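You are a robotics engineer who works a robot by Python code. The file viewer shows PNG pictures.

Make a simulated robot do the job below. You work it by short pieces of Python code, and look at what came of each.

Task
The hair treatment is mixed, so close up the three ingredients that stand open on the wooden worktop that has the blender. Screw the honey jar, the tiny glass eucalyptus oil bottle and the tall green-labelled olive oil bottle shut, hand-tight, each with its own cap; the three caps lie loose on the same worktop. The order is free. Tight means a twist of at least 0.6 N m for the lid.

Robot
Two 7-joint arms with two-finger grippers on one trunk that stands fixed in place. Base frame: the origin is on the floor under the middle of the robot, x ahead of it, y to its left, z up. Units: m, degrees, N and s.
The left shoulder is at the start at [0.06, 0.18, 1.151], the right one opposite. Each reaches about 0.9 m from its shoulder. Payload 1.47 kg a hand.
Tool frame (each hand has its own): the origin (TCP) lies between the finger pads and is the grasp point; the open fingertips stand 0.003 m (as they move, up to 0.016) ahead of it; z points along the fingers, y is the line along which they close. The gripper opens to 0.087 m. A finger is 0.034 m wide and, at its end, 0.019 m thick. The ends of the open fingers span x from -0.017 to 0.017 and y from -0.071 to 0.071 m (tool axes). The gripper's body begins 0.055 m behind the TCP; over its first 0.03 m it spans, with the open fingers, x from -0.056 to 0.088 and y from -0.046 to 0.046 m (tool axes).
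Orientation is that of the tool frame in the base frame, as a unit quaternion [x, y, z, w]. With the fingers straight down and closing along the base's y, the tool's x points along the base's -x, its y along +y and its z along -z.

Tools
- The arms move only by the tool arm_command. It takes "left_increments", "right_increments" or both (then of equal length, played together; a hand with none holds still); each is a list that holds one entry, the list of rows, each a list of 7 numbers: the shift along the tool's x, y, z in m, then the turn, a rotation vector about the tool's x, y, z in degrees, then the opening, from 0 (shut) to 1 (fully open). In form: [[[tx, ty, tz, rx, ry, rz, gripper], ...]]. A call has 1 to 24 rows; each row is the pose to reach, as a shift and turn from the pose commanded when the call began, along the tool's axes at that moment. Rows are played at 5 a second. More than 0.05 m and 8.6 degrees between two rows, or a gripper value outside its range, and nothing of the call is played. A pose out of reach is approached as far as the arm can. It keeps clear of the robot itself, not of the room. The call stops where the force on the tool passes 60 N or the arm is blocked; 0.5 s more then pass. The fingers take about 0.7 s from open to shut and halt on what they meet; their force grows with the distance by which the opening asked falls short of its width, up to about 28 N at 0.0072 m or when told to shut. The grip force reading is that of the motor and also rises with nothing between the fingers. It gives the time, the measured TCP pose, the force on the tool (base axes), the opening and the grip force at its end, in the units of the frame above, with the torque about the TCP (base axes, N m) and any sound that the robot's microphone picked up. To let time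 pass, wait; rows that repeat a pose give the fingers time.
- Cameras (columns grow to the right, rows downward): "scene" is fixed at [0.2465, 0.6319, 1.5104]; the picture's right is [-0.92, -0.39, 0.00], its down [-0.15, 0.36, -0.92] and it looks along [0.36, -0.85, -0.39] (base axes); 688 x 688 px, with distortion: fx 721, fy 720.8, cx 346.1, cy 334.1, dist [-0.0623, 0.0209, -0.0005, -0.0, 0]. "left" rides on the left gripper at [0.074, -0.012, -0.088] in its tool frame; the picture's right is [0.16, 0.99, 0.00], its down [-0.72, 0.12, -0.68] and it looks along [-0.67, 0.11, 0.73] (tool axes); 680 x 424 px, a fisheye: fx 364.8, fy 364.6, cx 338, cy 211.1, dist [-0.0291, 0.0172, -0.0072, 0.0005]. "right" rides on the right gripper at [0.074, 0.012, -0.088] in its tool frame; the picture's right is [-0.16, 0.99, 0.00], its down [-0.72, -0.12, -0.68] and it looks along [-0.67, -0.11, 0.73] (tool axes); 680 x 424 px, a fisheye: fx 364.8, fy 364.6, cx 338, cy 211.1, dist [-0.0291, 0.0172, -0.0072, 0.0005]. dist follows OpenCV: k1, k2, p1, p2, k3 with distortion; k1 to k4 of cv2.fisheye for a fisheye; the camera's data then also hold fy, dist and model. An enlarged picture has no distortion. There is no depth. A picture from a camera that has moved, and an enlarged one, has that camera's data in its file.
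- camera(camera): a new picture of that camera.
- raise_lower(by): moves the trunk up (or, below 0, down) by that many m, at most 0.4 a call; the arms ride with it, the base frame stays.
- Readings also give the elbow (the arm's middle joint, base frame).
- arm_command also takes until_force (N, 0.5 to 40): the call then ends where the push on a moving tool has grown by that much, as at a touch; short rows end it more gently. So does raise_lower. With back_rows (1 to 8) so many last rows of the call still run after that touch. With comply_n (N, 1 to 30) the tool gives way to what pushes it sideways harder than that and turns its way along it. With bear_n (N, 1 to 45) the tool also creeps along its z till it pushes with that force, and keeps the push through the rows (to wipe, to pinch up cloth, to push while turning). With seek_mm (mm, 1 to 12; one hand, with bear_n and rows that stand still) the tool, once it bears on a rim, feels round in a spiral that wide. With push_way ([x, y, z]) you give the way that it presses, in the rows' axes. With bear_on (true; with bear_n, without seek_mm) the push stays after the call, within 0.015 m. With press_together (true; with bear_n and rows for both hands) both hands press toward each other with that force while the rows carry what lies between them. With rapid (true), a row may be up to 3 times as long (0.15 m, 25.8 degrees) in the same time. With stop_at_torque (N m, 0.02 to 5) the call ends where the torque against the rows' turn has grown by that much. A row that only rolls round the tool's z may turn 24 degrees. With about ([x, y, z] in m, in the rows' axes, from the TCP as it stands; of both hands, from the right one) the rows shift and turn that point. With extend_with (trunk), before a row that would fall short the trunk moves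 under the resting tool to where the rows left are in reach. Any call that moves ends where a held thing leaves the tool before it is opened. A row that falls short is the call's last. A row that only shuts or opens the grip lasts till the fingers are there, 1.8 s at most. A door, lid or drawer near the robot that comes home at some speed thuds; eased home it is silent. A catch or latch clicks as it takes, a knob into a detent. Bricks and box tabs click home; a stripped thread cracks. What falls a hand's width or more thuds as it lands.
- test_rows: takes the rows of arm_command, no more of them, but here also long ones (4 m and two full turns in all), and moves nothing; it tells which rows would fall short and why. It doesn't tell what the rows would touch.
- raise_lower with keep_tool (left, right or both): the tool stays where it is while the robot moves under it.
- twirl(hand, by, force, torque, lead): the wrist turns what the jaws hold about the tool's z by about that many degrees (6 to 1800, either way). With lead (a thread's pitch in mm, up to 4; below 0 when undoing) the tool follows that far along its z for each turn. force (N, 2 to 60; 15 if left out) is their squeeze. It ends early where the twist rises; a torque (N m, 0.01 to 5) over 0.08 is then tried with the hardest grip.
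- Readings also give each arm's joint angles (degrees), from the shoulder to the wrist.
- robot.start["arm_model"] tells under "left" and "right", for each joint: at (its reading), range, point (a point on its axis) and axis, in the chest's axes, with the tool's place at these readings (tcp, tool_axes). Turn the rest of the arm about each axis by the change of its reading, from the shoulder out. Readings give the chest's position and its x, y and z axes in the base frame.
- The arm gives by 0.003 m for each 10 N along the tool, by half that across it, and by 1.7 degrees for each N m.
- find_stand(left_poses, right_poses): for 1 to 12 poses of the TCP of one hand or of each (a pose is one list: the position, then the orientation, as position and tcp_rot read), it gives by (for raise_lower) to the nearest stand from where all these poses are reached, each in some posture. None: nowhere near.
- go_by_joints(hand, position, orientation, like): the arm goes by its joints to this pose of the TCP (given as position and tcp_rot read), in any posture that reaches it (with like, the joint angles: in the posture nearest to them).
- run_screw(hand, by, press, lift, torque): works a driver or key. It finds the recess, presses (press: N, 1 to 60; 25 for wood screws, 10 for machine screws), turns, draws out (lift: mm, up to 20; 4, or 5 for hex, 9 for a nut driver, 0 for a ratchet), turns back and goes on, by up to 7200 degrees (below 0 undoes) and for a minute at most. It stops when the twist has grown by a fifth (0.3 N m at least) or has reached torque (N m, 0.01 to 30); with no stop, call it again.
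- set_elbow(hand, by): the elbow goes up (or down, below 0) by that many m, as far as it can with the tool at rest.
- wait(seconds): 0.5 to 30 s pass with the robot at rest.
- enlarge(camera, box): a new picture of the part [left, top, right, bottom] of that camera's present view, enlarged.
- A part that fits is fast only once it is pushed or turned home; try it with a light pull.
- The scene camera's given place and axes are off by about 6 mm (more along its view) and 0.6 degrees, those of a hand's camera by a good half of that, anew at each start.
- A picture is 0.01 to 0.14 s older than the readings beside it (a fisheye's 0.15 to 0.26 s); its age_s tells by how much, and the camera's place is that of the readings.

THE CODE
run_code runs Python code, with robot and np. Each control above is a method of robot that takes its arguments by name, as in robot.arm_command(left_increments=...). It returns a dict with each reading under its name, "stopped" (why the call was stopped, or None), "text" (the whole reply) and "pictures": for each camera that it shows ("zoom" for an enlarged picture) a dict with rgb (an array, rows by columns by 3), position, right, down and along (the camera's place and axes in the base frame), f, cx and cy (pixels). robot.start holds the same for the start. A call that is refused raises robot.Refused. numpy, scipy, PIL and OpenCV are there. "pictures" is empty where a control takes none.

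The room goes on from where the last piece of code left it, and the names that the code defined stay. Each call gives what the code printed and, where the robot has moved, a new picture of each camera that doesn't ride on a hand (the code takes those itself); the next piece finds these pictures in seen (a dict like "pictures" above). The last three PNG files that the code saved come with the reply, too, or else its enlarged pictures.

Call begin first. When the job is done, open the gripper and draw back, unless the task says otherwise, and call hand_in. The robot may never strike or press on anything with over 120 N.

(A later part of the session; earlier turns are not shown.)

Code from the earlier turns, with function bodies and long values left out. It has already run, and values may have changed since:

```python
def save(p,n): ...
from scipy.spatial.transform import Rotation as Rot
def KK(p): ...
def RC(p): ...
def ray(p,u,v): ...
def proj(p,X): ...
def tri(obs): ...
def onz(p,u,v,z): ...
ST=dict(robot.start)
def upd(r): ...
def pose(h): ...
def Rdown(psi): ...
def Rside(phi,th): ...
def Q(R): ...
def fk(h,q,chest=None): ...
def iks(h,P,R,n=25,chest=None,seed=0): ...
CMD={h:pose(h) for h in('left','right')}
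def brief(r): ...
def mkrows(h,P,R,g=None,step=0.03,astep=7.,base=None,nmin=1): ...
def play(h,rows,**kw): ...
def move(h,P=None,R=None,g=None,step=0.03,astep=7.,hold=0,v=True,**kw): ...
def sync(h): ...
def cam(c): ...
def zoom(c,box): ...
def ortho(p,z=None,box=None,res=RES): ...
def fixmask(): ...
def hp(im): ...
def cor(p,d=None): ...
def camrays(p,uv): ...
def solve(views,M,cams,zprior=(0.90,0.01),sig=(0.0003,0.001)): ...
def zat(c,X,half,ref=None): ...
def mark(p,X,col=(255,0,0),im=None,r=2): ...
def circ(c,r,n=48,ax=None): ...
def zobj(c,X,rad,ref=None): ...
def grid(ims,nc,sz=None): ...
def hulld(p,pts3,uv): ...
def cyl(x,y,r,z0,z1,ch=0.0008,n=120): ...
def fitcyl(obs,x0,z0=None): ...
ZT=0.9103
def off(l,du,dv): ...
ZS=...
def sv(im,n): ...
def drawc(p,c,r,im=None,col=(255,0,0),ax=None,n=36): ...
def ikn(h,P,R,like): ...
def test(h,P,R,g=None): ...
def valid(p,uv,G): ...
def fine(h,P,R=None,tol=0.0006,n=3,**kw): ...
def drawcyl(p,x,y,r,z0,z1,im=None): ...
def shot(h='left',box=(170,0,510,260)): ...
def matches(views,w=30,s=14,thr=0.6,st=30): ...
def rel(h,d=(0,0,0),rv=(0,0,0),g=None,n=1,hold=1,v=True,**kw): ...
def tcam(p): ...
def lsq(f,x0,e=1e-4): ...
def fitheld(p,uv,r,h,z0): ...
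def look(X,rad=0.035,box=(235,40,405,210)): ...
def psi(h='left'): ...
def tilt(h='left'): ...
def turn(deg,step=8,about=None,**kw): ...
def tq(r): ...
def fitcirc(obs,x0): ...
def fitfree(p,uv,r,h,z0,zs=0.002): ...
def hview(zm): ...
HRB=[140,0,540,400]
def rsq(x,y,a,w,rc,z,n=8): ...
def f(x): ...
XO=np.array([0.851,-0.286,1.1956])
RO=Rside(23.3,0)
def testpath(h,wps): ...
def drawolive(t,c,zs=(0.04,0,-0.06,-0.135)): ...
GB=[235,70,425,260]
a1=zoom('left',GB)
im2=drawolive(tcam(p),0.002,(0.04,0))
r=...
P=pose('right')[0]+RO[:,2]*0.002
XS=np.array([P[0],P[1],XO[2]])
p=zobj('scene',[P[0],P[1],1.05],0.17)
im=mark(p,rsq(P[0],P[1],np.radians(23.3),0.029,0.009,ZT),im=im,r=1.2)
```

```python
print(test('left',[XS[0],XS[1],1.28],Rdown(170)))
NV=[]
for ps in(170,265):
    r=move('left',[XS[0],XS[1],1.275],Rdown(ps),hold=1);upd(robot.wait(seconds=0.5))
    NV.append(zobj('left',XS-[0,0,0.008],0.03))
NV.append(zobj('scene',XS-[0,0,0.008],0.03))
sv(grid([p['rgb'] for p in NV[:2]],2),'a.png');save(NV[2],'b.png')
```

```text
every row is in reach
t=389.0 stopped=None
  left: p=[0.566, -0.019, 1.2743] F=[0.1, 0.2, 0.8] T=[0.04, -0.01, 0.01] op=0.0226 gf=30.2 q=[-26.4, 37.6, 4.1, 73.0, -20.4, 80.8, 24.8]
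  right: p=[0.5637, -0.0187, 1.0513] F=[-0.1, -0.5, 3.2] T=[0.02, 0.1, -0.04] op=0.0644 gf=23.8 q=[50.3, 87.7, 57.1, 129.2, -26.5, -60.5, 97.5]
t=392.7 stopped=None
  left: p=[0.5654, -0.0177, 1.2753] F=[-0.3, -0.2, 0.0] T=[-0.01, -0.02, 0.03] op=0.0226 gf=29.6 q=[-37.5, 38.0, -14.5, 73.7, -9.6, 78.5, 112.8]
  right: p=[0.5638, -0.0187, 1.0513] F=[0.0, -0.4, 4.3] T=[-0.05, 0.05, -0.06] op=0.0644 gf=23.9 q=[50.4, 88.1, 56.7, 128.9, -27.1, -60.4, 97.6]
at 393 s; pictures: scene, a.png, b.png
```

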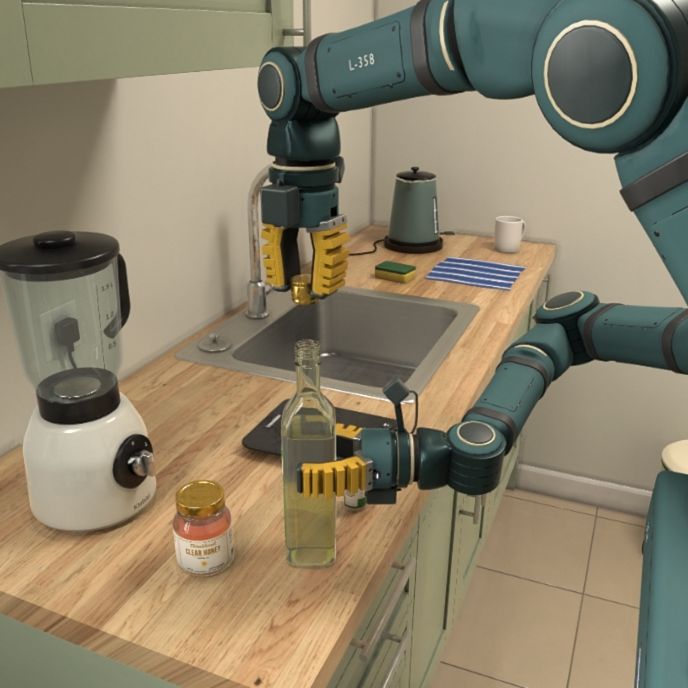

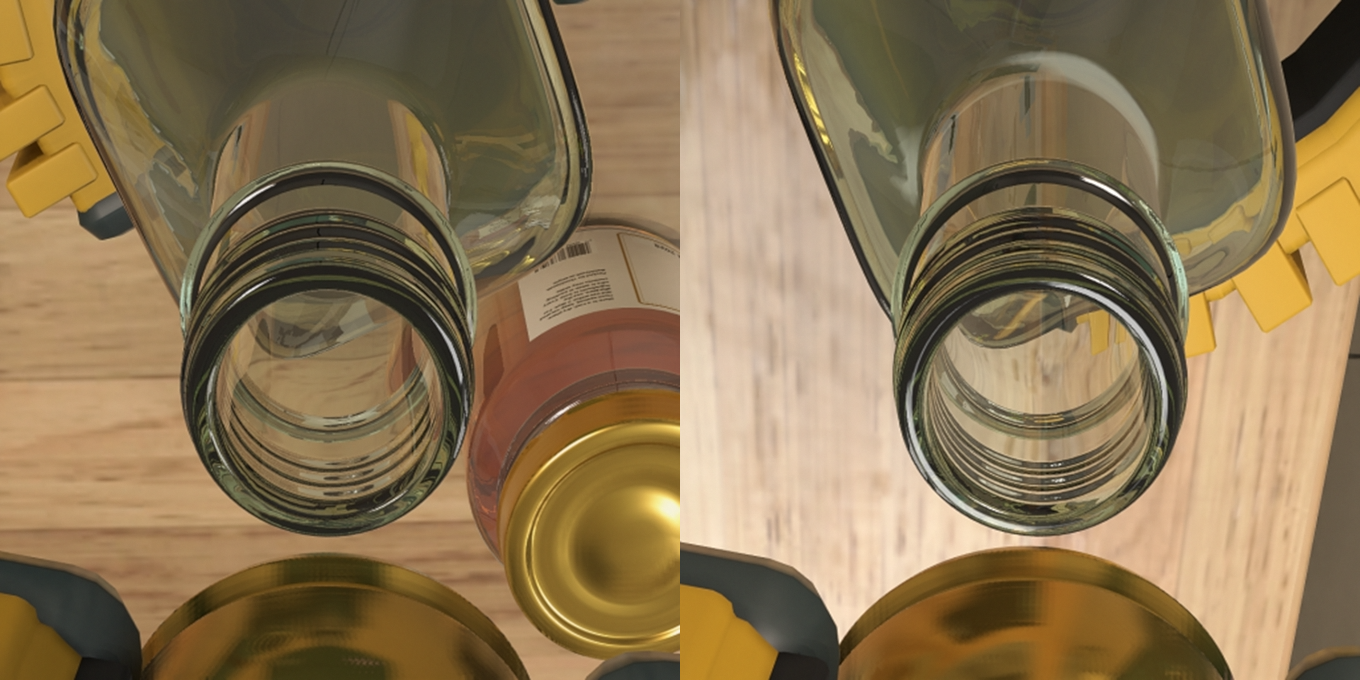

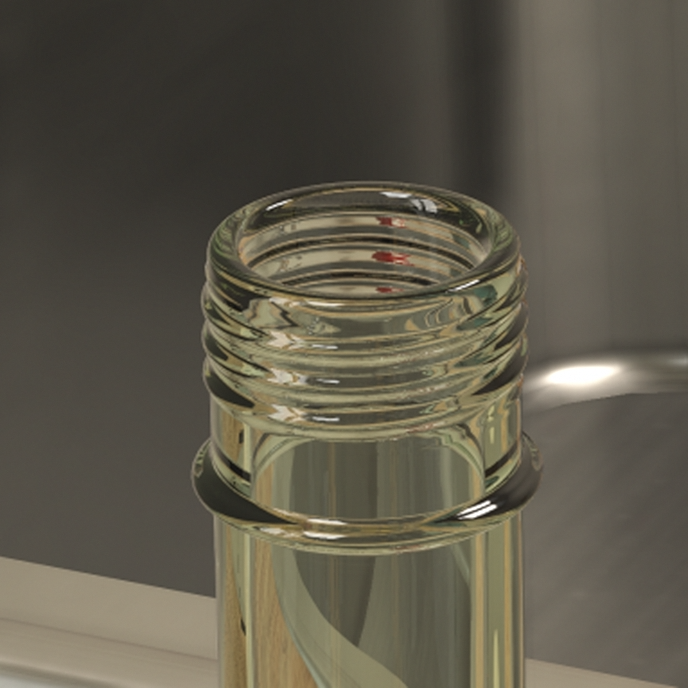

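```python
Xm,e=tri([(NV[0],327,403),(NV[1],360,403),(NV[2],364,243)]);print(Xm,e)
print(tri([(NV[0],327,403),(NV[1],360,403)]))
OC=fitcirc([(NV[0],[(180,300),(225,196),(327,160),(432,198),(476,295)]),(NV[1],off([(893,300),(938,198),(1042,160),(1146,198),(1190,295)],680,0)),(NV[2],[(191,478),(250,534),(368,552),(490,527),(545,468)])],[Xm[0],Xm[1],Xm[2]-0.021,0.015])
t=tcam(NV[1]);zc=pose('left')[0][2]-OC[2]
uvc=off([(893,300),(938,198),(1042,160),(1146,198),(1190,295)],680,0)
s=lsq(lambda x:hulld(t,circ([x[0],x[1],zc],OC[3],180),uvc),np.zeros(2));print('collar in tool',s.x*1000,zc,s.fun.round(1))
print('mouth in tool',onz(t,360,403,pose('left')[0][2]-Xm[2])*1000)
CG=fitheld(a1,[(250,243),(350,210),(455,245),(495,300),(240,530),(350,565),(450,540)],0.0153,0.019,0.02)
```

```text
[ 0.5646 -0.0192  1.1973] [0.     0.0003 0.0003]
(array([ 0.5644, -0.0193,  1.1975]), array([0.0001, 0.0001]))
[ 0.5645 -0.019   1.1754  0.0151] rms mm 0.3412293499765675
collar in tool [0.9077 1.0135] 0.09966993511712019 [-1.  -1.3  2.5 -2.  -0.6]
mouth in tool [ 1.1632  0.8535 77.8444]
held [-0.1388  0.2553] rms px 0.9115297404364695
at 393 s; pictures: none, as the robot has not moved
```

```python
rel('left',(0.0011,0.0007,0.050),n=6);upd(robot.wait(seconds=0.5))
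def oview(zm):
    a=zoom('left',[255,40,405,190]);t=tcam(a)
    im=drawc(t,[CG[0],CG[1],0.02],0.0153,None,(0,255,0));im=drawc(t,[CG[0],CG[1],zm+0.0219],0.0151,im,(255,0,0))
    b=zobj('scene',Xm,0.035);sv(grid([im,b['rgb']],2),'a.png');return a,b
print(pose('left')[0][2]-Xm[2])
a,b=oview(0.0278)
```

```text
t=394.8 stopped=None
  left: p=[0.565, -0.0199, 1.2271] F=[0.2, -0.3, -0.4] T=[-0.04, 0.0, 0.02] op=0.0226 gf=29.5 q=[-36.7, 39.5, -14.8, 79.7, -9.6, 70.9, 113.1]
  right: p=[0.5637, -0.0187, 1.0513] F=[0.6, -0.4, 4.0] T=[-0.02, 0.06, 0.01] op=0.0644 gf=23.6 q=[50.4, 88.1, 56.7, 128.9, -27.1, -60.4, 97.6]
0.030044411756967593
at 395 s; pictures: scene, a.png
```

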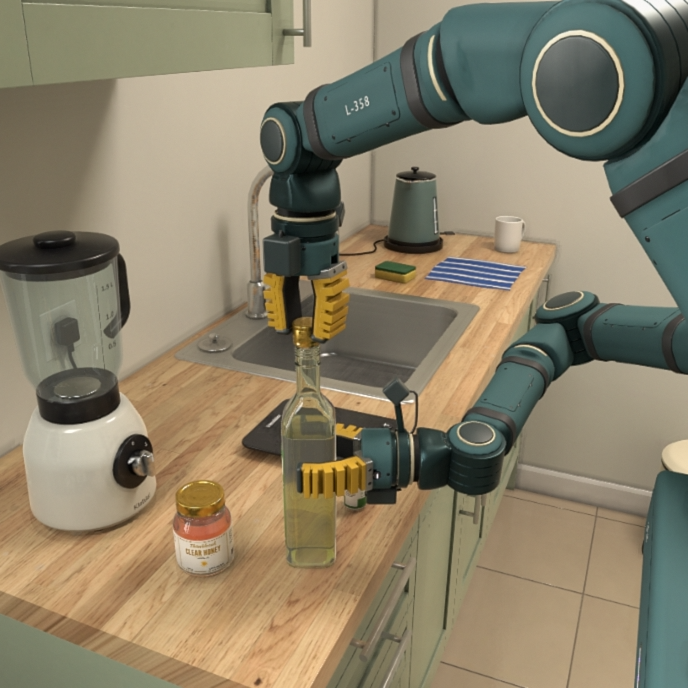

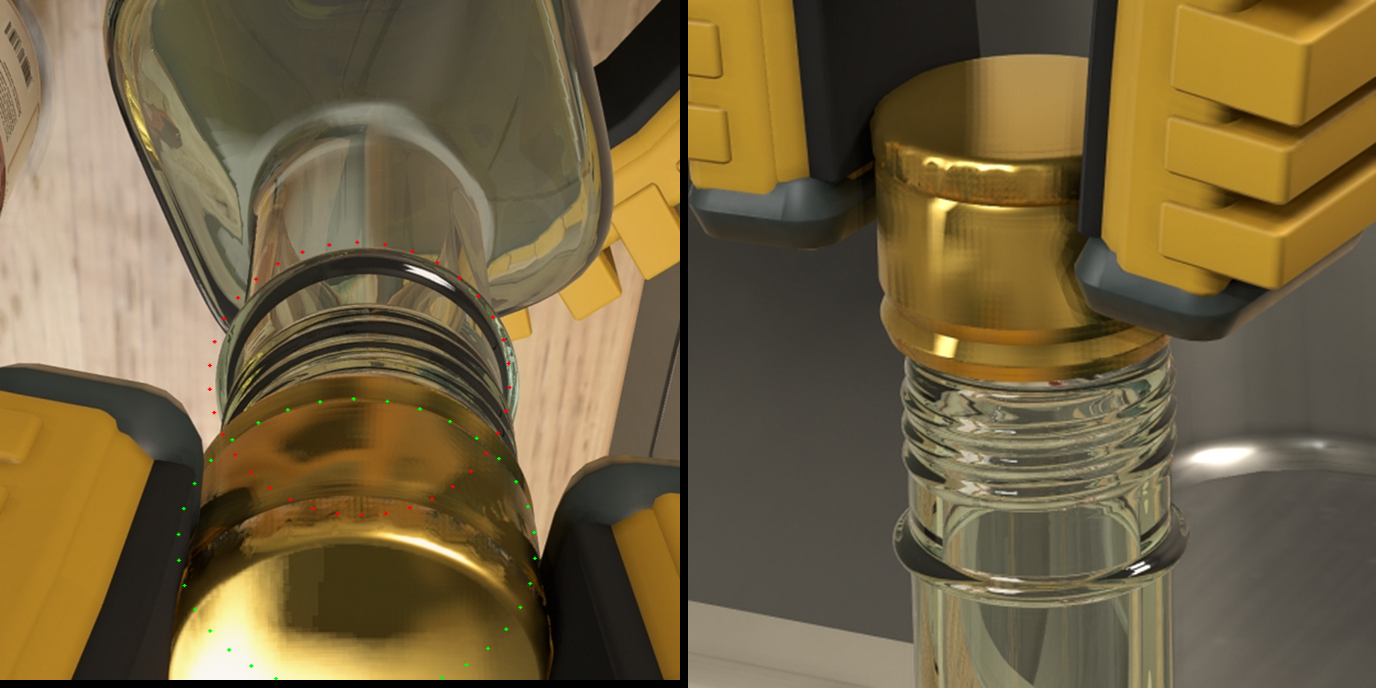

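```python
rel('left',(-0.0002,0.0008,0),v=False)
r=rel('left',(0,0,0.026),n=18,hold=0,until_force=4)
r=upd(robot.wait(seconds=0.6));print(brief(r))
a,b=oview(pose('left')[0][2]-Xm[2])
```

```text
t=399.1 stopped=stopped in row 14 (left hand): the force on the tool changed by as much as was asked; the commanded pose now lies on the row's line, as far along as the tool got
  left: p=[0.5632, -0.0203, 1.2064] F=[0.8, 1.6, 0.5] T=[-0.01, -0.01, -0.04] op=0.0225 gf=29.7 q=[-36.4, 39.8, -14.9, 82.2, -9.7, 67.9, 113.2]
  right: p=[0.5635, -0.0185, 1.0513] F=[0.6, 0.3, -2.5] T=[0.0, 0.02, 0.02] op=0.0644 gf=23.7 q=[50.5, 88.1, 56.7, 129.1, -27.0, -60.4, 97.6]
t=399.7 stopped=None
  left: p=[0.5636, -0.0202, 1.2063] F=[0.1, 0.2, 0.6] T=[0.0, -0.08, -0.02] op=0.0225 gf=29.8 q=[-36.4, 39.9, -14.9, 82.1, -9.7, 67.9, 113.2]
  right: p=[0.5637, -0.0185, 1.0512] F=[1.2, -0.1, -4.5] T=[-0.01, 0.05, 0.07] op=0.0644 gf=23.8 q=[50.4, 88.0, 56.7, 129.1, -26.9, -60.4, 97.5]
at 400 s; pictures: scene, a.png
```

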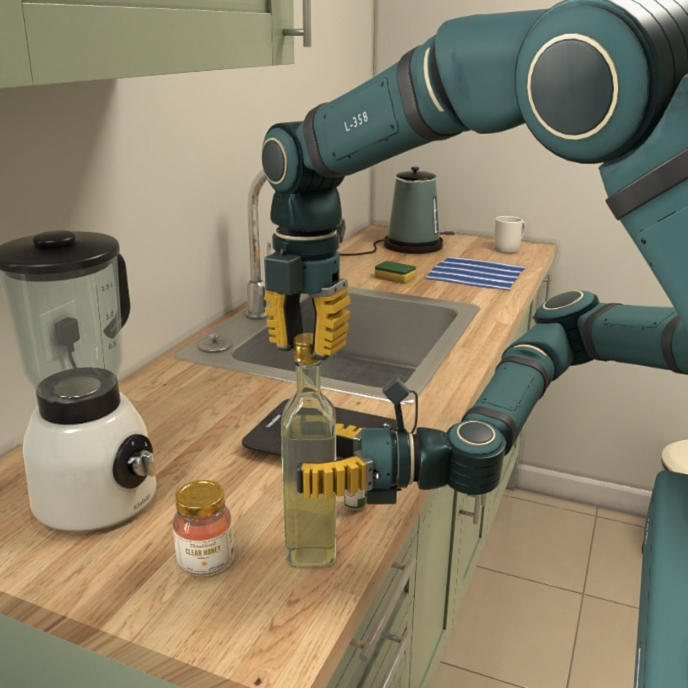

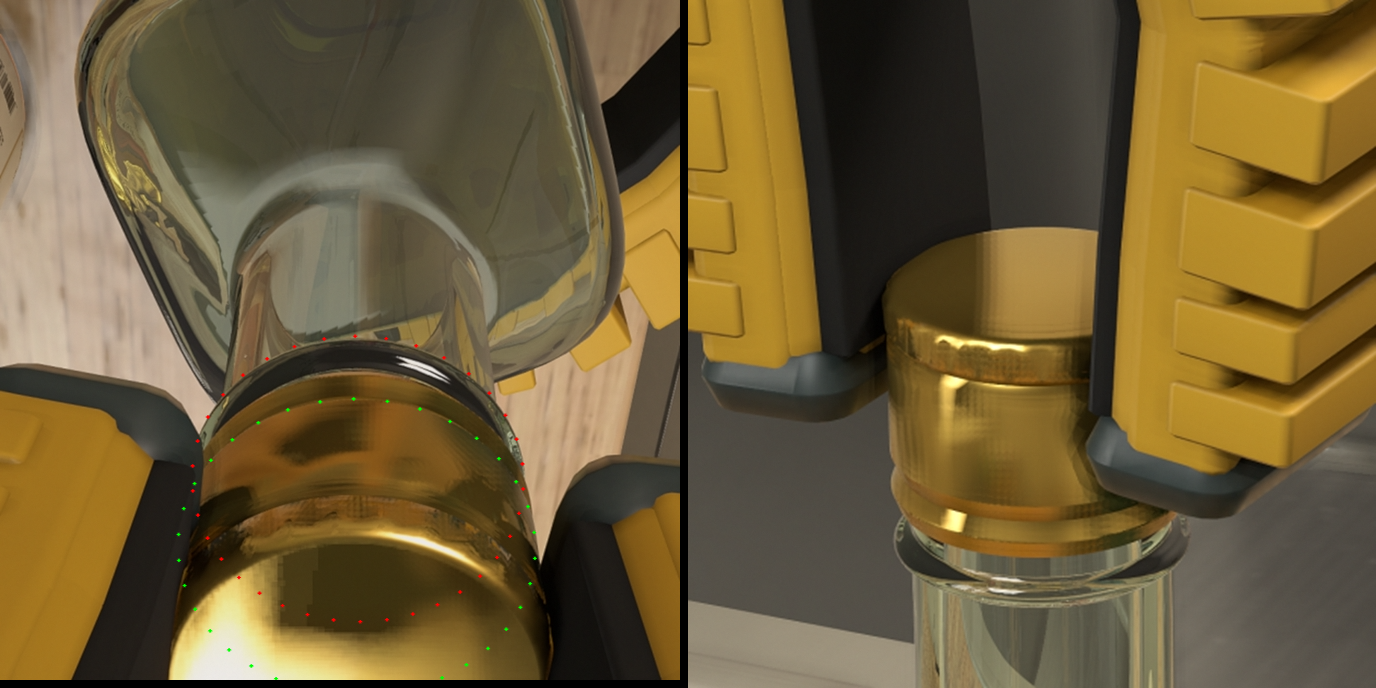

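```python
ims=[]
for d in(70,70,70,50):
    r=turn(d,about=CG,bear_n=5,stop_at_torque=0.2)
    ims.append(zobj('scene',Xm,0.035)['rgb'])
    if r['stopped'] or r['left_torque'][2]>0.15 or np.linalg.norm(r['left_wrist_force'][:2])>7: break
sv(grid(ims,2),'a.png')
```

```text
t=401.9 stopped=None
  left: p=[0.5649, -0.0179, 1.2058] F=[-0.8, -0.3, 4.6] T=[0.06, -0.14, 0.03] op=0.0237 gf=30.1 q=[-26.6, 39.0, 0.2, 82.5, -19.3, 69.0, 50.5]
  right: p=[0.5639, -0.0184, 1.0513] F=[0.9, -0.9, -5.9] T=[0.02, 0.08, -0.01] op=0.0644 gf=23.3 q=[50.3, 88.0, 56.8, 129.1, -26.6, -60.5, 97.4]
  turned 69.6 psi -164.8 tilt [-0.11 -0.02]
t=404.1 stopped=None
  left: p=[0.5641, -0.0188, 1.2041] F=[-0.1, 0.8, 3.7] T=[0.02, -0.05, 0.02] op=0.0237 gf=30.1 q=[-17.3, 39.6, 14.6, 82.8, -28.3, 71.3, -13.4]
  right: p=[0.5634, -0.0186, 1.0513] F=[-0.3, -0.5, -5.9] T=[0.02, 0.05, -0.04] op=0.0644 gf=23.5 q=[50.4, 88.1, 56.7, 129.1, -27.0, -60.5, 97.5]
  turned 70.2 psi 125.0 tilt [0.05 0.1 ]
t=406.4 stopped=None
  left: p=[0.5644, -0.0179, 1.2044] F=[-0.4, -0.4, 4.7] T=[-0.04, 0.05, 0.01] op=0.0237 gf=30.3 q=[-8.9, 41.9, 28.1, 82.7, -36.7, 74.8, -78.0]
  right: p=[0.5635, -0.0184, 1.0512] F=[1.9, -0.5, -7.1] T=[0.01, 0.04, -0.1] op=0.0644 gf=23.9 q=[50.4, 88.1, 56.7, 129.1, -26.8, -60.5, 97.5]
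  turned 70.2 psi 54.8 tilt [0.05 0.15]
t=408.4 stopped=stopped in row 7 (left hand): the torque grew by the amount asked; the commanded pose is now the measured one
  left: p=[0.5648, -0.0184, 1.2041] F=[-0.1, 0.1, 1.2] T=[-0.01, 0.01, -0.28] op=0.0232 gf=30.1 q=[-4.3, 44.1, 36.2, 82.4, -41.9, 77.6, -119.6]
  right: p=[0.5636, -0.0183, 1.0513] F=[-0.2, 0.3, -6.5] T=[0.09, 0.01, 0.3] op=0.0644 gf=23.5 q=[50.4, 88.1, 56.8, 129.1, -26.8, -60.3, 97.6]
  turned 44.9 psi 9.9 tilt [-0.12  0.1 ]
at 408 s; pictures: scene, a.png
```

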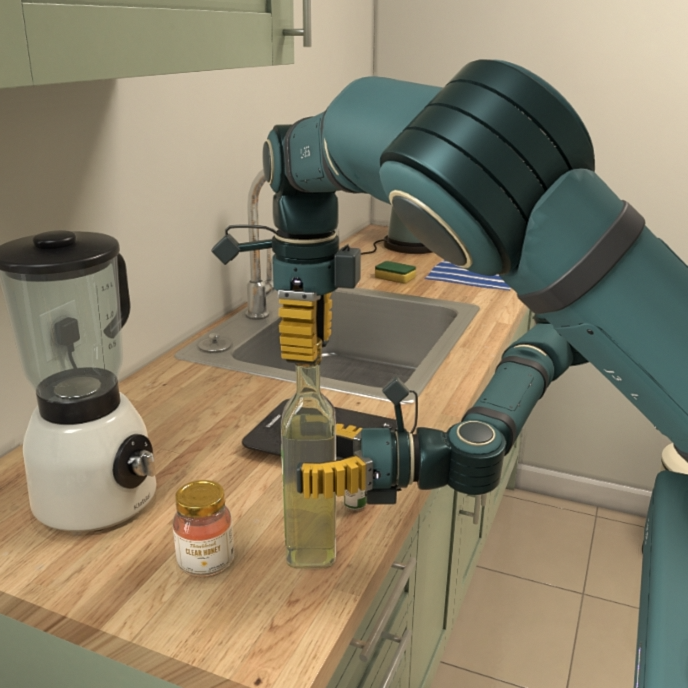

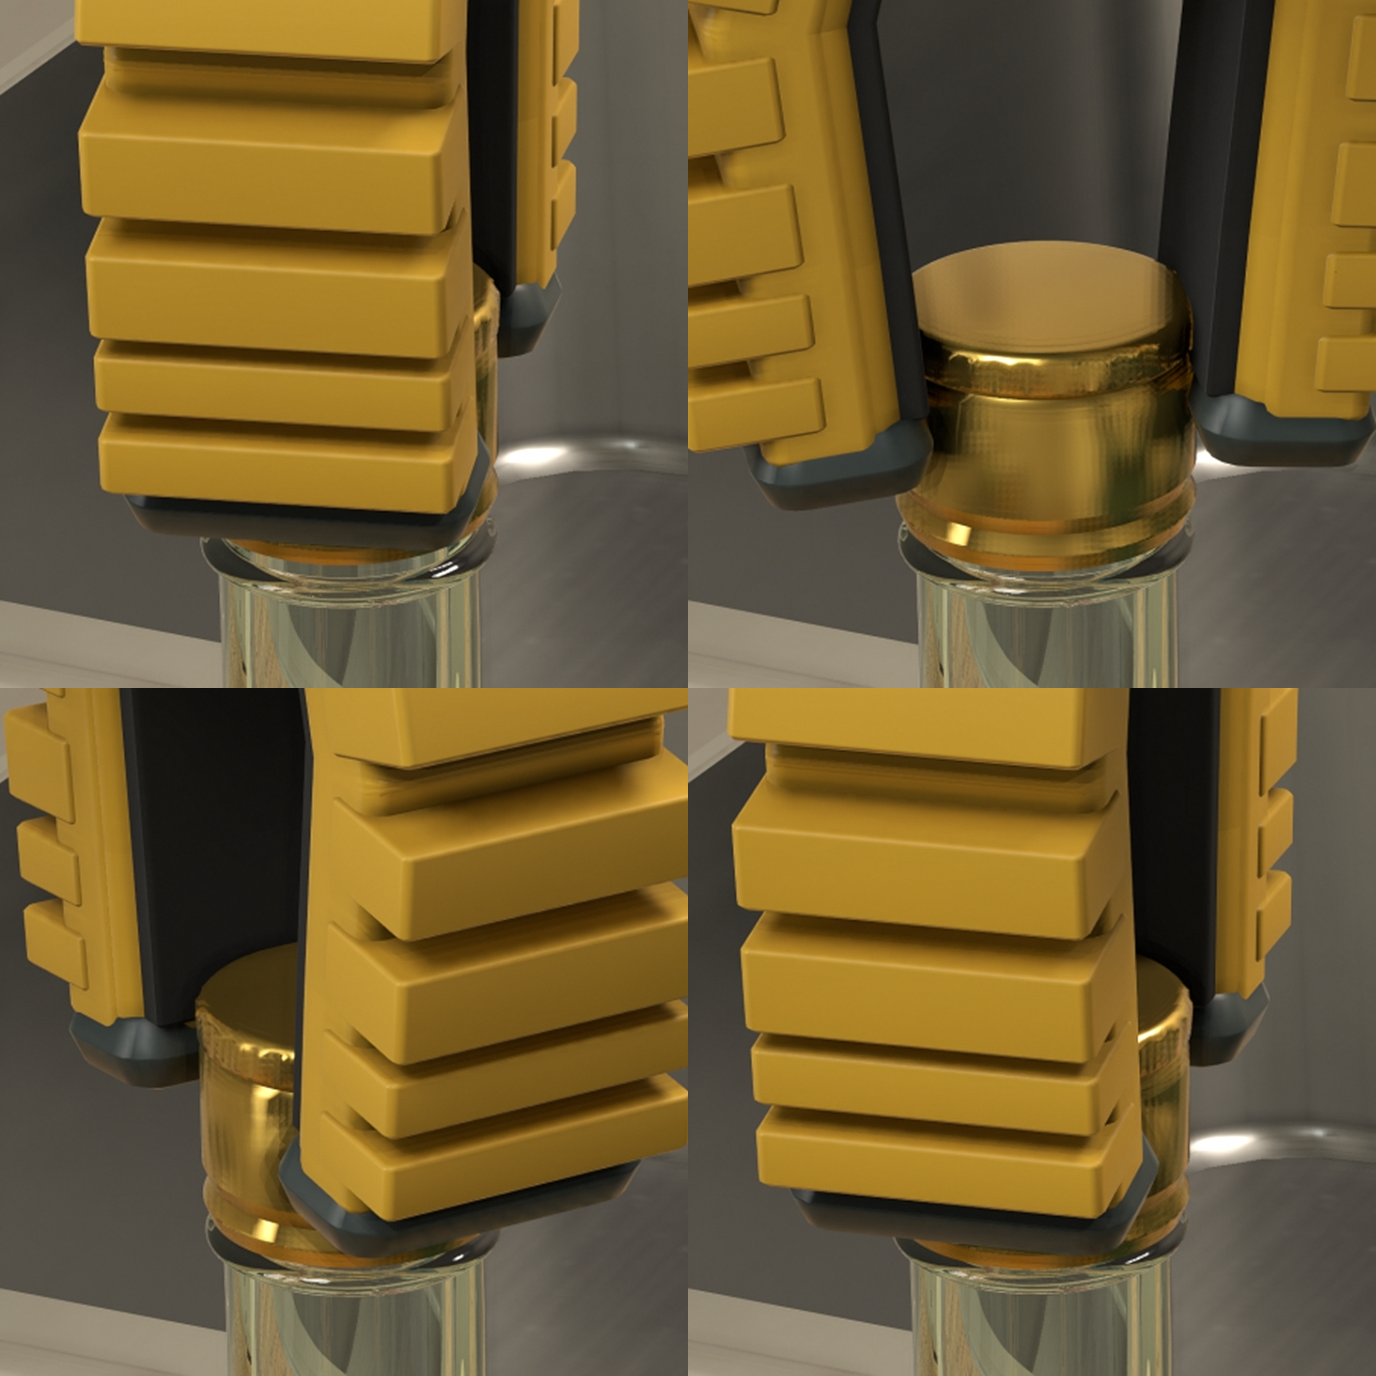

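```python
ims=[]
for i in range(12):
    r=rel('left',rv=(0,0,2.5),hold=2,v=False);tq(r)
    if r['left_torque'][2]>0.75 or np.linalg.norm(r['left_wrist_force'])>15 or r['stopped']: break
r=upd(robot.wait(seconds=1));tq(r);print(r['left_joint angles'])
sv(grid([zoom('left',GB)['rgb'],zobj('scene',Xm,0.035)['rgb']],2),'a.png');save(zoom('right',HRB),'b.png')
```

```text
8.4 None [0.0, -0.3, 0.4] [-0.07, 0.01, 0.26] [-0.03, -0.04, -0.26] 0.0232 0.0648 24.2 []
5.6 None [0.3, 0.8, 0.3] [-0.01, -0.03, 0.33] [-0.01, -0.07, -0.32] 0.0232 0.0648 24.2 []
2.9 None [-0.3, 0.4, 0.4] [0.0, 0.0, 0.41] [-0.02, -0.03, -0.39] 0.0232 0.0648 23.5 []
0.7 None [-0.8, 0.6, 1.2] [-0.05, -0.01, 0.43] [0.0, 0.01, -0.43] 0.0228 0.0648 24.1 []
-1.9 None [-1.0, 0.7, 1.5] [-0.02, 0.01, 0.4] [0.0, 0.02, -0.44] 0.0228 0.0648 23.9 []
-4.4 None [-1.5, -0.3, 0.6] [0.0, 0.0, 0.53] [0.02, 0.07, -0.52] 0.0228 0.0648 23.8 []
-6.8 None [0.2, 1.4, -0.1] [0.02, 0.02, 0.52] [0.03, 0.02, -0.54] 0.0228 0.0648 23.7 []
-9.5 None [-0.5, -1.2, 0.8] [-0.03, 0.0, 0.5] [-0.03, -0.04, -0.52] 0.0228 0.0648 23.4 []
-12.1 None [-0.1, -0.8, 0.8] [-0.01, -0.01, 0.42] [0.01, -0.03, -0.48] 0.0228 0.0648 23.9 []
-15.1 None [1.3, -0.1, 0.7] [-0.02, 0.02, 0.24] [0.0, -0.1, -0.25] 0.0223 0.0648 23.5 []
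-17.0 None [-0.1, 0.0, 0.8] [0.0, 0.01, 0.25] [-0.03, -0.05, -0.32] 0.0214 0.0648 23.5 []
-19.3 None [-0.5, -0.3, 0.5] [0.0, -0.02, 0.37] [-0.02, 0.0, -0.37] 0.0225 0.0648 24.0 []
-19.5 None [0.0, -0.3, -0.1] [0.0, 0.02, 0.38] [0.0, -0.04, -0.38] 0.0225 0.0648 23.5 []
[-1.2, 45.7, 41.4, 82.6, -45.2, 79.2, -147.0]
at 418 s; pictures: scene, a.png, b.png
```

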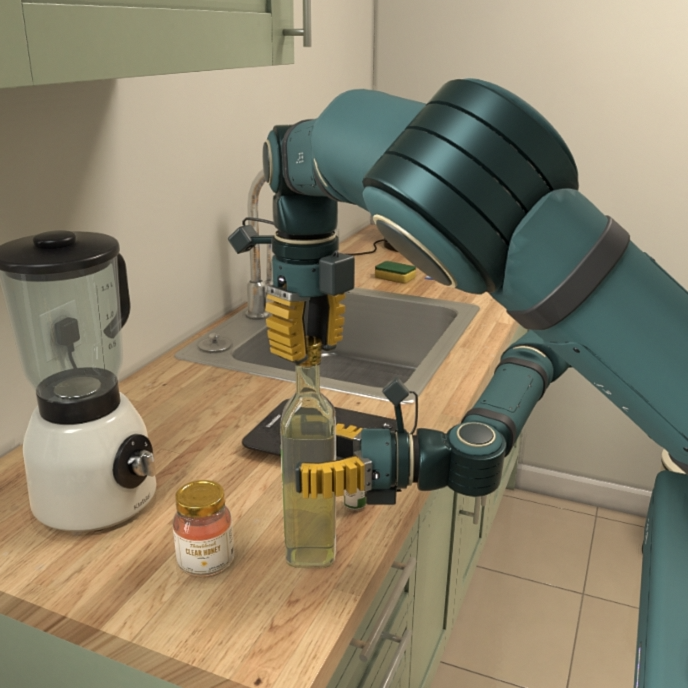

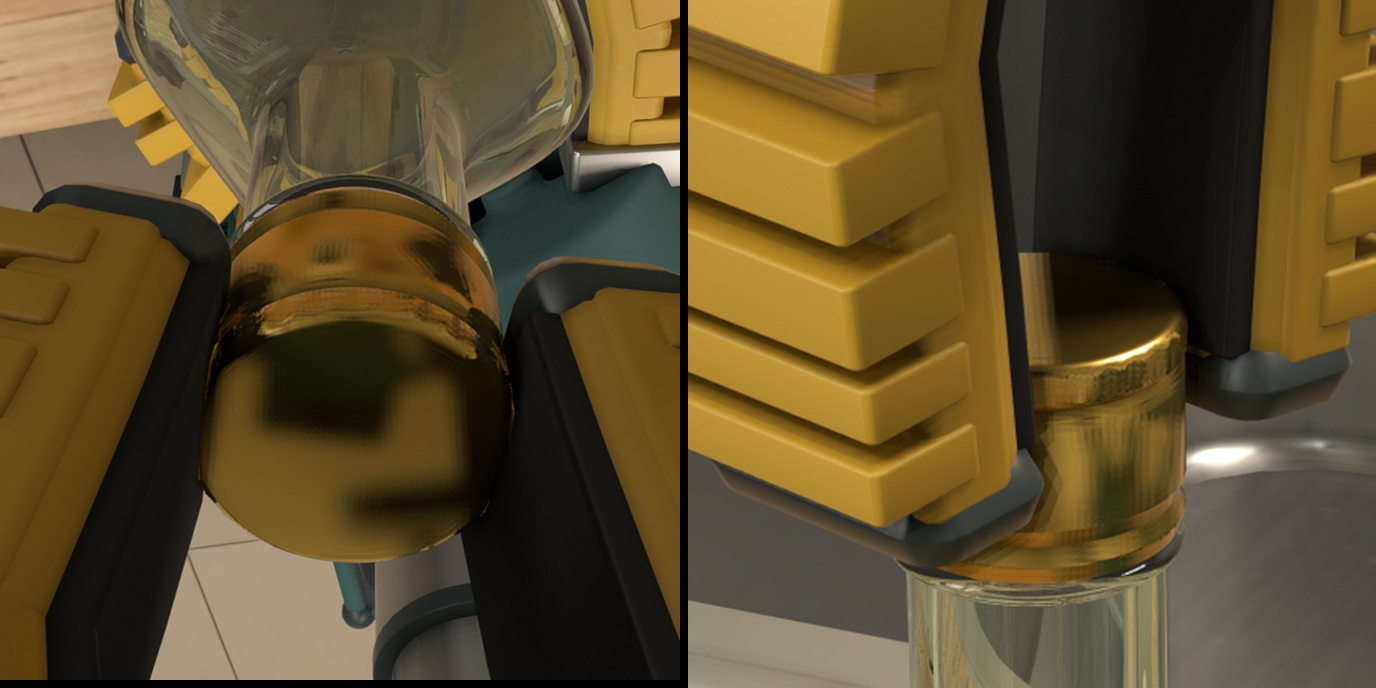

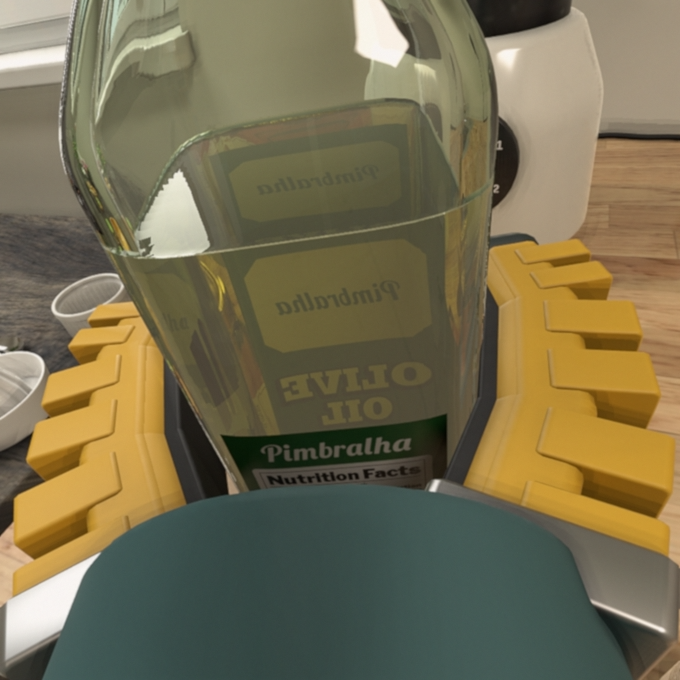

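```python
print([k for k in ST.keys() if not k.startswith(('left','right'))])
rel('left',g=0.48,hold=2,v=False);upd(robot.wait(seconds=0.5))
P=CMD['left'][0];print(P,pose('left')[0])
move('left',P,Rdown(115),astep=8,hold=1,v=False);upd(robot.wait(seconds=0.5))
a=zoom('left',GB);t=tcam(a);z0=0.02;im=drawc(t,[0,0,z0],0.0153,None,(0,255,0));im=drawc(t,[0,0,z0-0.019],0.015,im)
sv(grid([im,zobj('scene',Xm,0.035)['rgb']],2),'a.png')
```

```text
['stopped', 'text', 'time', 'trunk travel left (down, up)', 'chest position', 'chest axes', 'pictures', 'arm_model', 'stopped in row 15 (left hand)', 'stopped in row 10 (left hand)', 'stopped in row 8 (left hand)', 'stopped in row 4 (left hand)', 'stopped in row 14 (left hand)', 'stopped in row 12 (left hand)', 'stopped in row 9 (left hand)', 'stopped in row 7 (left hand)']
[ 0.5648 -0.0184  1.2041] [ 0.5642 -0.02    1.2047]
at 424 s; pictures: scene, a.png
```

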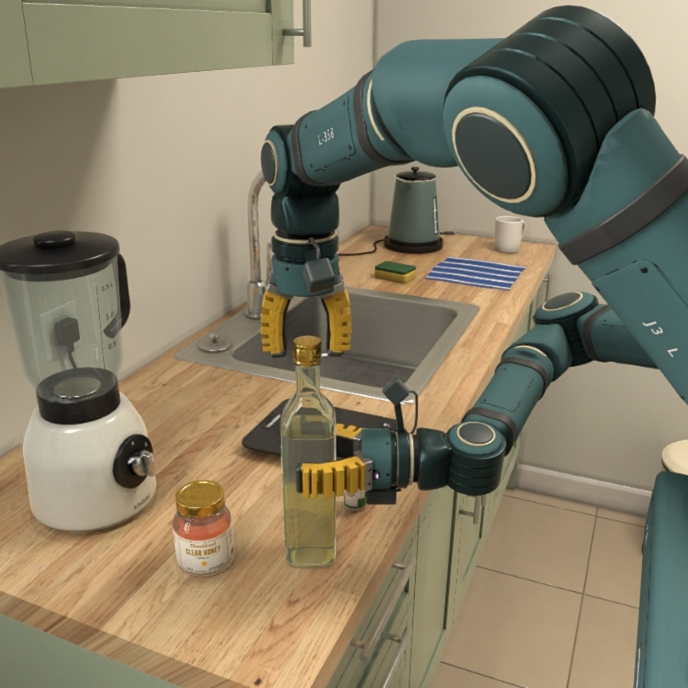

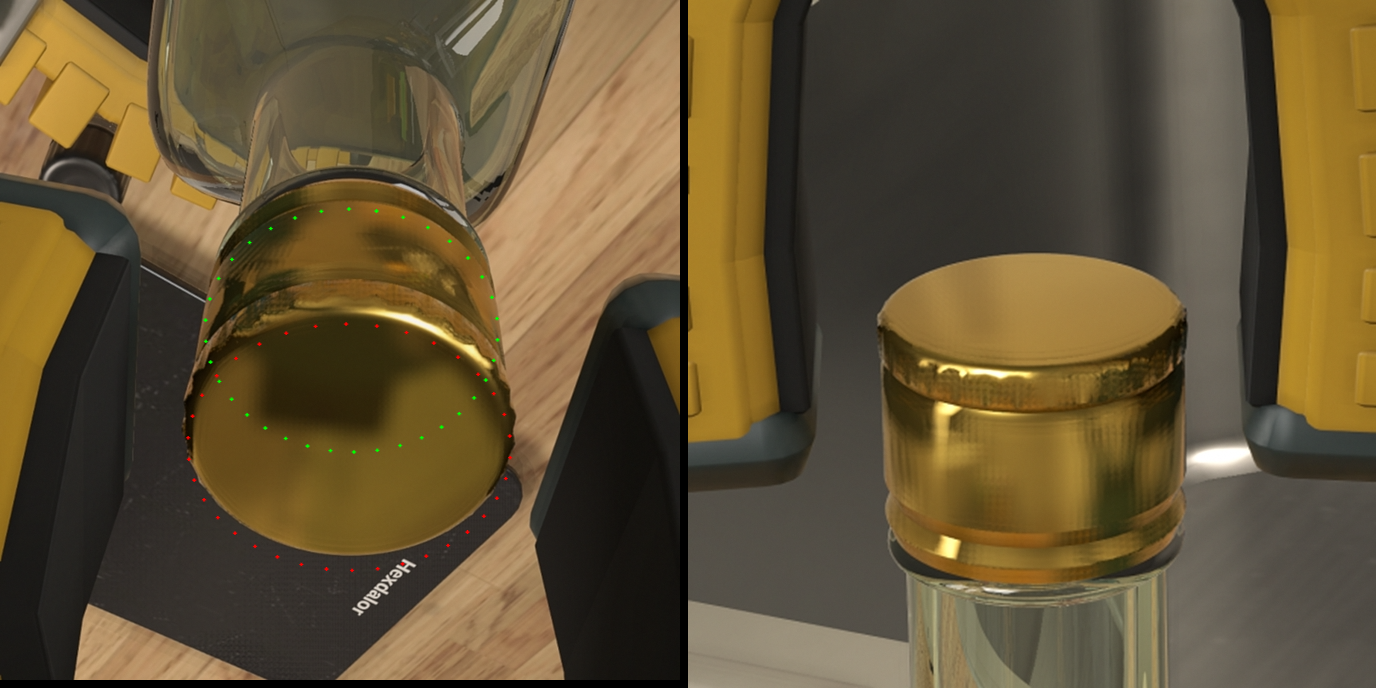

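```python
rel('left',(0.001,0,0.005),v=False,until_force=3)
rel('left',g=0.36,hold=1,v=False);rel('left',g=0.0,hold=3)
ims=[zobj('scene',Xm,0.03)['rgb']]
for i in range(10):
    r=rel('left',rv=(0,0,2.5),hold=2,v=False);tq(r)
    if i%2==1: ims.append(zobj('scene',Xm,0.03)['rgb'])
    if r['left_torque'][2]>0.72 or np.linalg.norm(r['left_wrist_force'])>15 or r['stopped']: break
r=upd(robot.wait(seconds=0.6));tq(r);ims.append(zobj('scene',Xm,0.03)['rgb'])
sv(grid(ims[:1]+ims[-3:],2),'a.png')
```

```text
t=427.2 stopped=None
  left: p=[0.5642, -0.0175, 1.2005] F=[0.0, 0.2, 3.7] T=[-0.01, -0.02, -0.01] op=0.0239 gf=30.3 q=[-17.0, 39.8, 14.6, 83.1, -28.4, 70.5, -22.8]
  right: p=[0.5638, -0.0185, 1.0513] F=[0.1, 0.4, -5.8] T=[0.05, -0.05, 0.0] op=0.0648 gf=23.3 q=[50.3, 88.2, 56.9, 129.1, -26.7, -61.1, 97.3]
113.4 None [0.5, -0.2, 4.3] [0.01, 0.07, 0.21] [0.02, -0.06, -0.19] 0.0231 0.0648 23.7 []
110.9 None [1.1, -1.1, 2.0] [0.01, -0.01, 0.23] [-0.01, -0.11, -0.25] 0.0229 0.0648 23.5 []
108.7 None [0.4, -0.8, 3.9] [-0.01, -0.05, 0.32] [0.0, -0.06, -0.35] 0.0229 0.0648 23.3 []
106.7 None [0.3, -0.1, 2.3] [0.04, -0.03, 0.53] [0.0, -0.1, -0.57] 0.0216 0.0648 24.3 []
104.4 None [0.1, -1.7, 4.4] [0.09, 0.04, 0.68] [0.0, -0.05, -0.68] 0.0225 0.0643 23.4 []
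102.5 None [1.2, -2.4, 4.7] [-0.01, 0.01, 0.79] [-0.05, -0.05, -0.7] 0.0225 0.0639 22.4 []
102.3 None [0.7, -1.9, 4.1] [0.03, 0.02, 0.77] [-0.03, 0.0, -0.7] 0.0225 0.0639 22.1 []
at 433 s; pictures: scene, a.png
```

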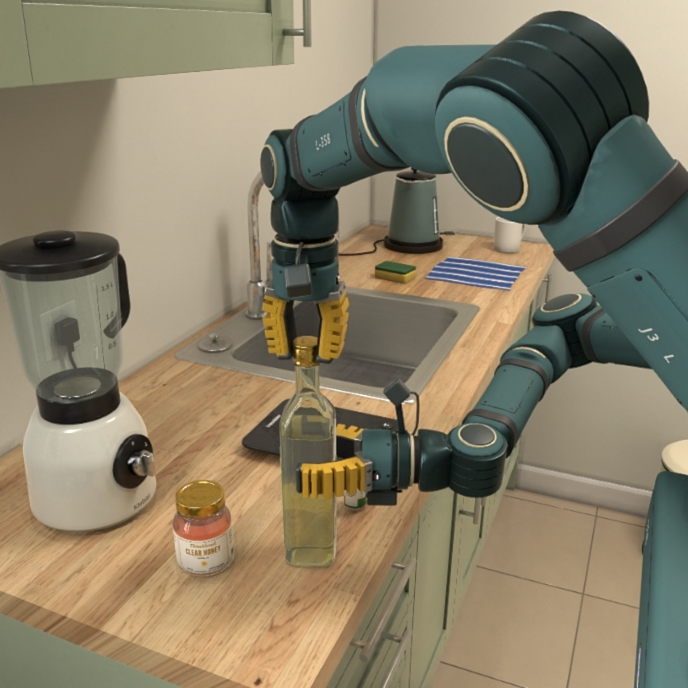

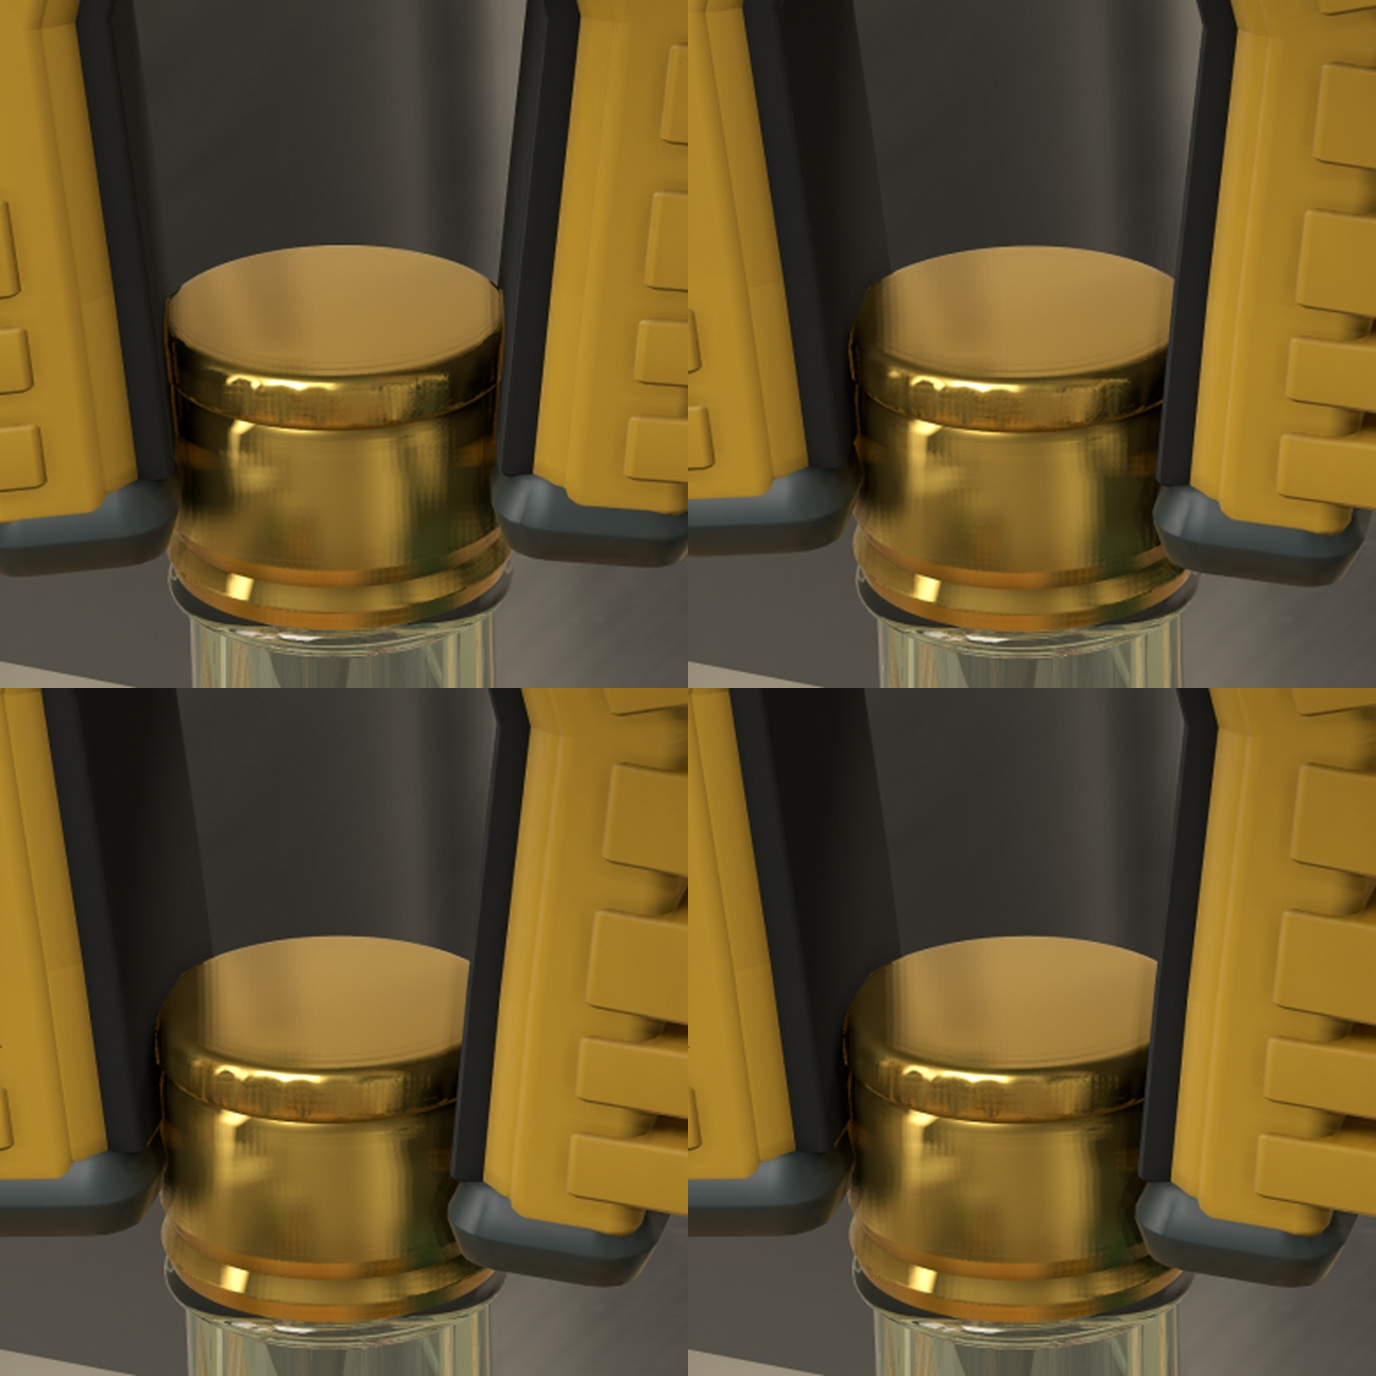

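```python
rel('left',g=0.55,hold=2,v=False)
rel('left',(0,0,-0.06),n=4,v=False)
move('left',[0.42,0.14,1.33],Rdown(160),g=1.0,v=False)
r=rel('right',(0.012,0,0),n=6,hold=2)
P=CMD['right'][0];print(P)
r=move('right',[P[0],P[1],1.092],RO,step=0.008,v=False)
for W in([0.652,-0.088,1.092],[0.745,-0.225,1.092],[0.8495,-0.2865,1.092]):
    r=move('right',W,RO,step=0.012,v=False);print(r['stopped'],r['right_position'],r['right_wrist_force'],r['right_opening'],r['right_joint angles'])
    if r['stopped']: break
```

```text
t=439.5 stopped=None
  left: p=[0.4247, 0.1439, 1.3286] F=[0.5, -0.2, -0.4] T=[0.01, 0.0, 0.0] op=0.0867 gf=0.0 q=[-13.1, 3.9, 9.0, 105.0, -19.8, 79.9, 5.2]
  right: p=[0.5635, -0.019, 1.0626] F=[0.4, -0.7, -8.6] T=[0.01, 0.03, 0.01] op=0.0634 gf=21.4 q=[49.9, 86.9, 58.2, 130.3, -24.3, -61.7, 96.6]
[ 0.5638 -0.0187  1.0633]
None [0.6511, -0.0887, 1.0895] [-1.1, 0.1, -7.8] 0.0634 [53.8, 80.8, 65.1, 117.3, -21.1, -42.5, 102.0]
None [0.7435, -0.2287, 1.0894] [-0.2, -0.3, -7.7] 0.0634 [60.2, 84.5, 74.7, 94.0, -29.9, -13.0, 108.2]
None [0.8504, -0.2857, 1.0914] [-0.3, 0.2, -7.3] 0.0634 [46.7, 95.8, 92.8, 58.2, -40.0, 12.5, 104.3]
at 449 s; pictures: scene
```

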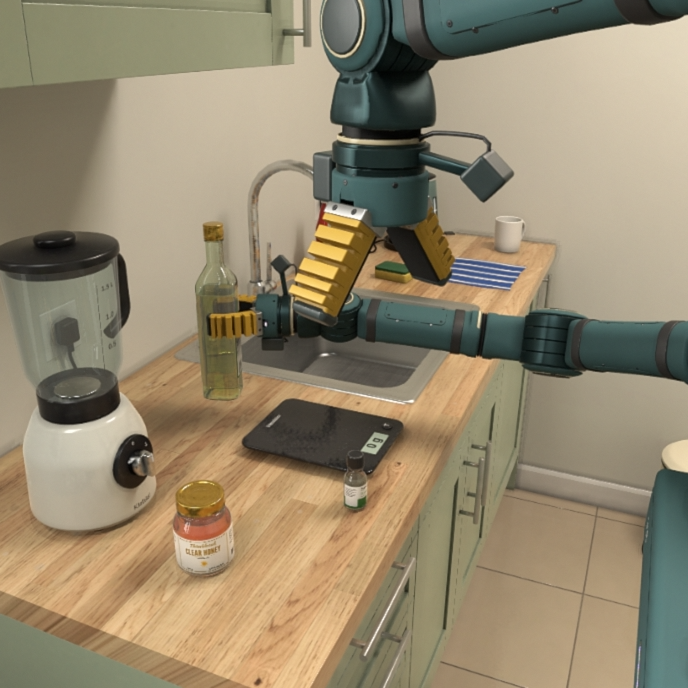

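```python
r=move('right',[0.8485,-0.2868,1.058],RO,step=0.008,hold=1,v=False)
for i in range(12):
    r=rel('right',(-0.0015,0,0),hold=2,v=False);print(r['right_position'],r['right_wrist_force'],r['right_torque'])
    if r['right_wrist_force'][2]>-1.5: break
rel('right',g=0.75,hold=1,v=False);rel('right',g=1.0,hold=3)
rel('right',(0,0,-0.09),n=9,until_force=4,v=False)
r=move('right',[0.58,-0.33,1.17],Rside(15,3),step=0.025)
upd(robot.wait(seconds=1))
sv(grid([ZS['olive']['rgb'],zobj('scene',[0.866,-0.306,1.05],0.17)['rgb']],2),'a.png')
sv(grid([zobj('scene',XO,0.035)['rgb'],zobj('scene',[0.684,0.039,0.955],0.075)['rgb'],zobj('scene',[0.55,-0.134,0.955],0.055)['rgb'],zoom('right',[100,0,540,300])['rgb']],2),'b.png')
```

```text
[0.8496, -0.2851, 1.0582] [0.0, -0.8, -7.5] [-0.04, 0.01, 0.01]
[0.8499, -0.2842, 1.0564] [-0.8, 1.0, -8.0] [-0.02, 0.02, -0.03]
[0.8491, -0.2847, 1.054] [-1.2, -0.3, -7.8] [-0.03, 0.02, -0.02]
[0.8489, -0.2846, 1.0523] [0.2, 0.2, -8.1] [-0.01, -0.01, 0.03]
[0.8503, -0.2866, 1.0506] [-0.6, 0.7, -7.5] [0.02, 0.04, 0.03]
[0.8497, -0.2842, 1.0508] [0.5, -0.4, -5.9] [0.0, 0.01, 0.0]
[0.8497, -0.2838, 1.0508] [0.5, -1.9, 1.2] [-0.08, 0.04, 0.0]
t=458.2 stopped=None
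  left: p=[0.4233, 0.1438, 1.3291] F=[0.4, 0.0, -0.7] T=[-0.03, 0.01, 0.03] op=0.0867 gf=0.1 q=[-13.0, 3.9, 9.0, 105.4, -19.9, 79.4, 5.2]
  right: p=[0.8502, -0.2837, 1.0508] F=[1.2, 0.5, 0.6] T=[0.0, 0.02, -0.01] op=0.0871 gf=0.1 q=[46.1, 101.4, 96.9, 54.6, -39.7, 15.4, 96.8]
t=464.7 stopped=None
  left: p=[0.4238, 0.1434, 1.3289] F=[0.9, -1.0, 0.7] T=[0.04, 0.02, -0.01] op=0.0867 gf=0.0 q=[-13.1, 3.9, 9.1, 104.9, -19.8, 79.9, 5.2]
  right: p=[0.58, -0.3328, 1.1674] F=[0.0, -0.9, 0.7] T=[0.01, 0.0, 0.0] op=0.0871 gf=0.1 q=[89.0, 62.0, 80.9, 124.9, -20.5, -21.4, 114.7]
at 466 s; pictures: scene, a.png, b.png
```

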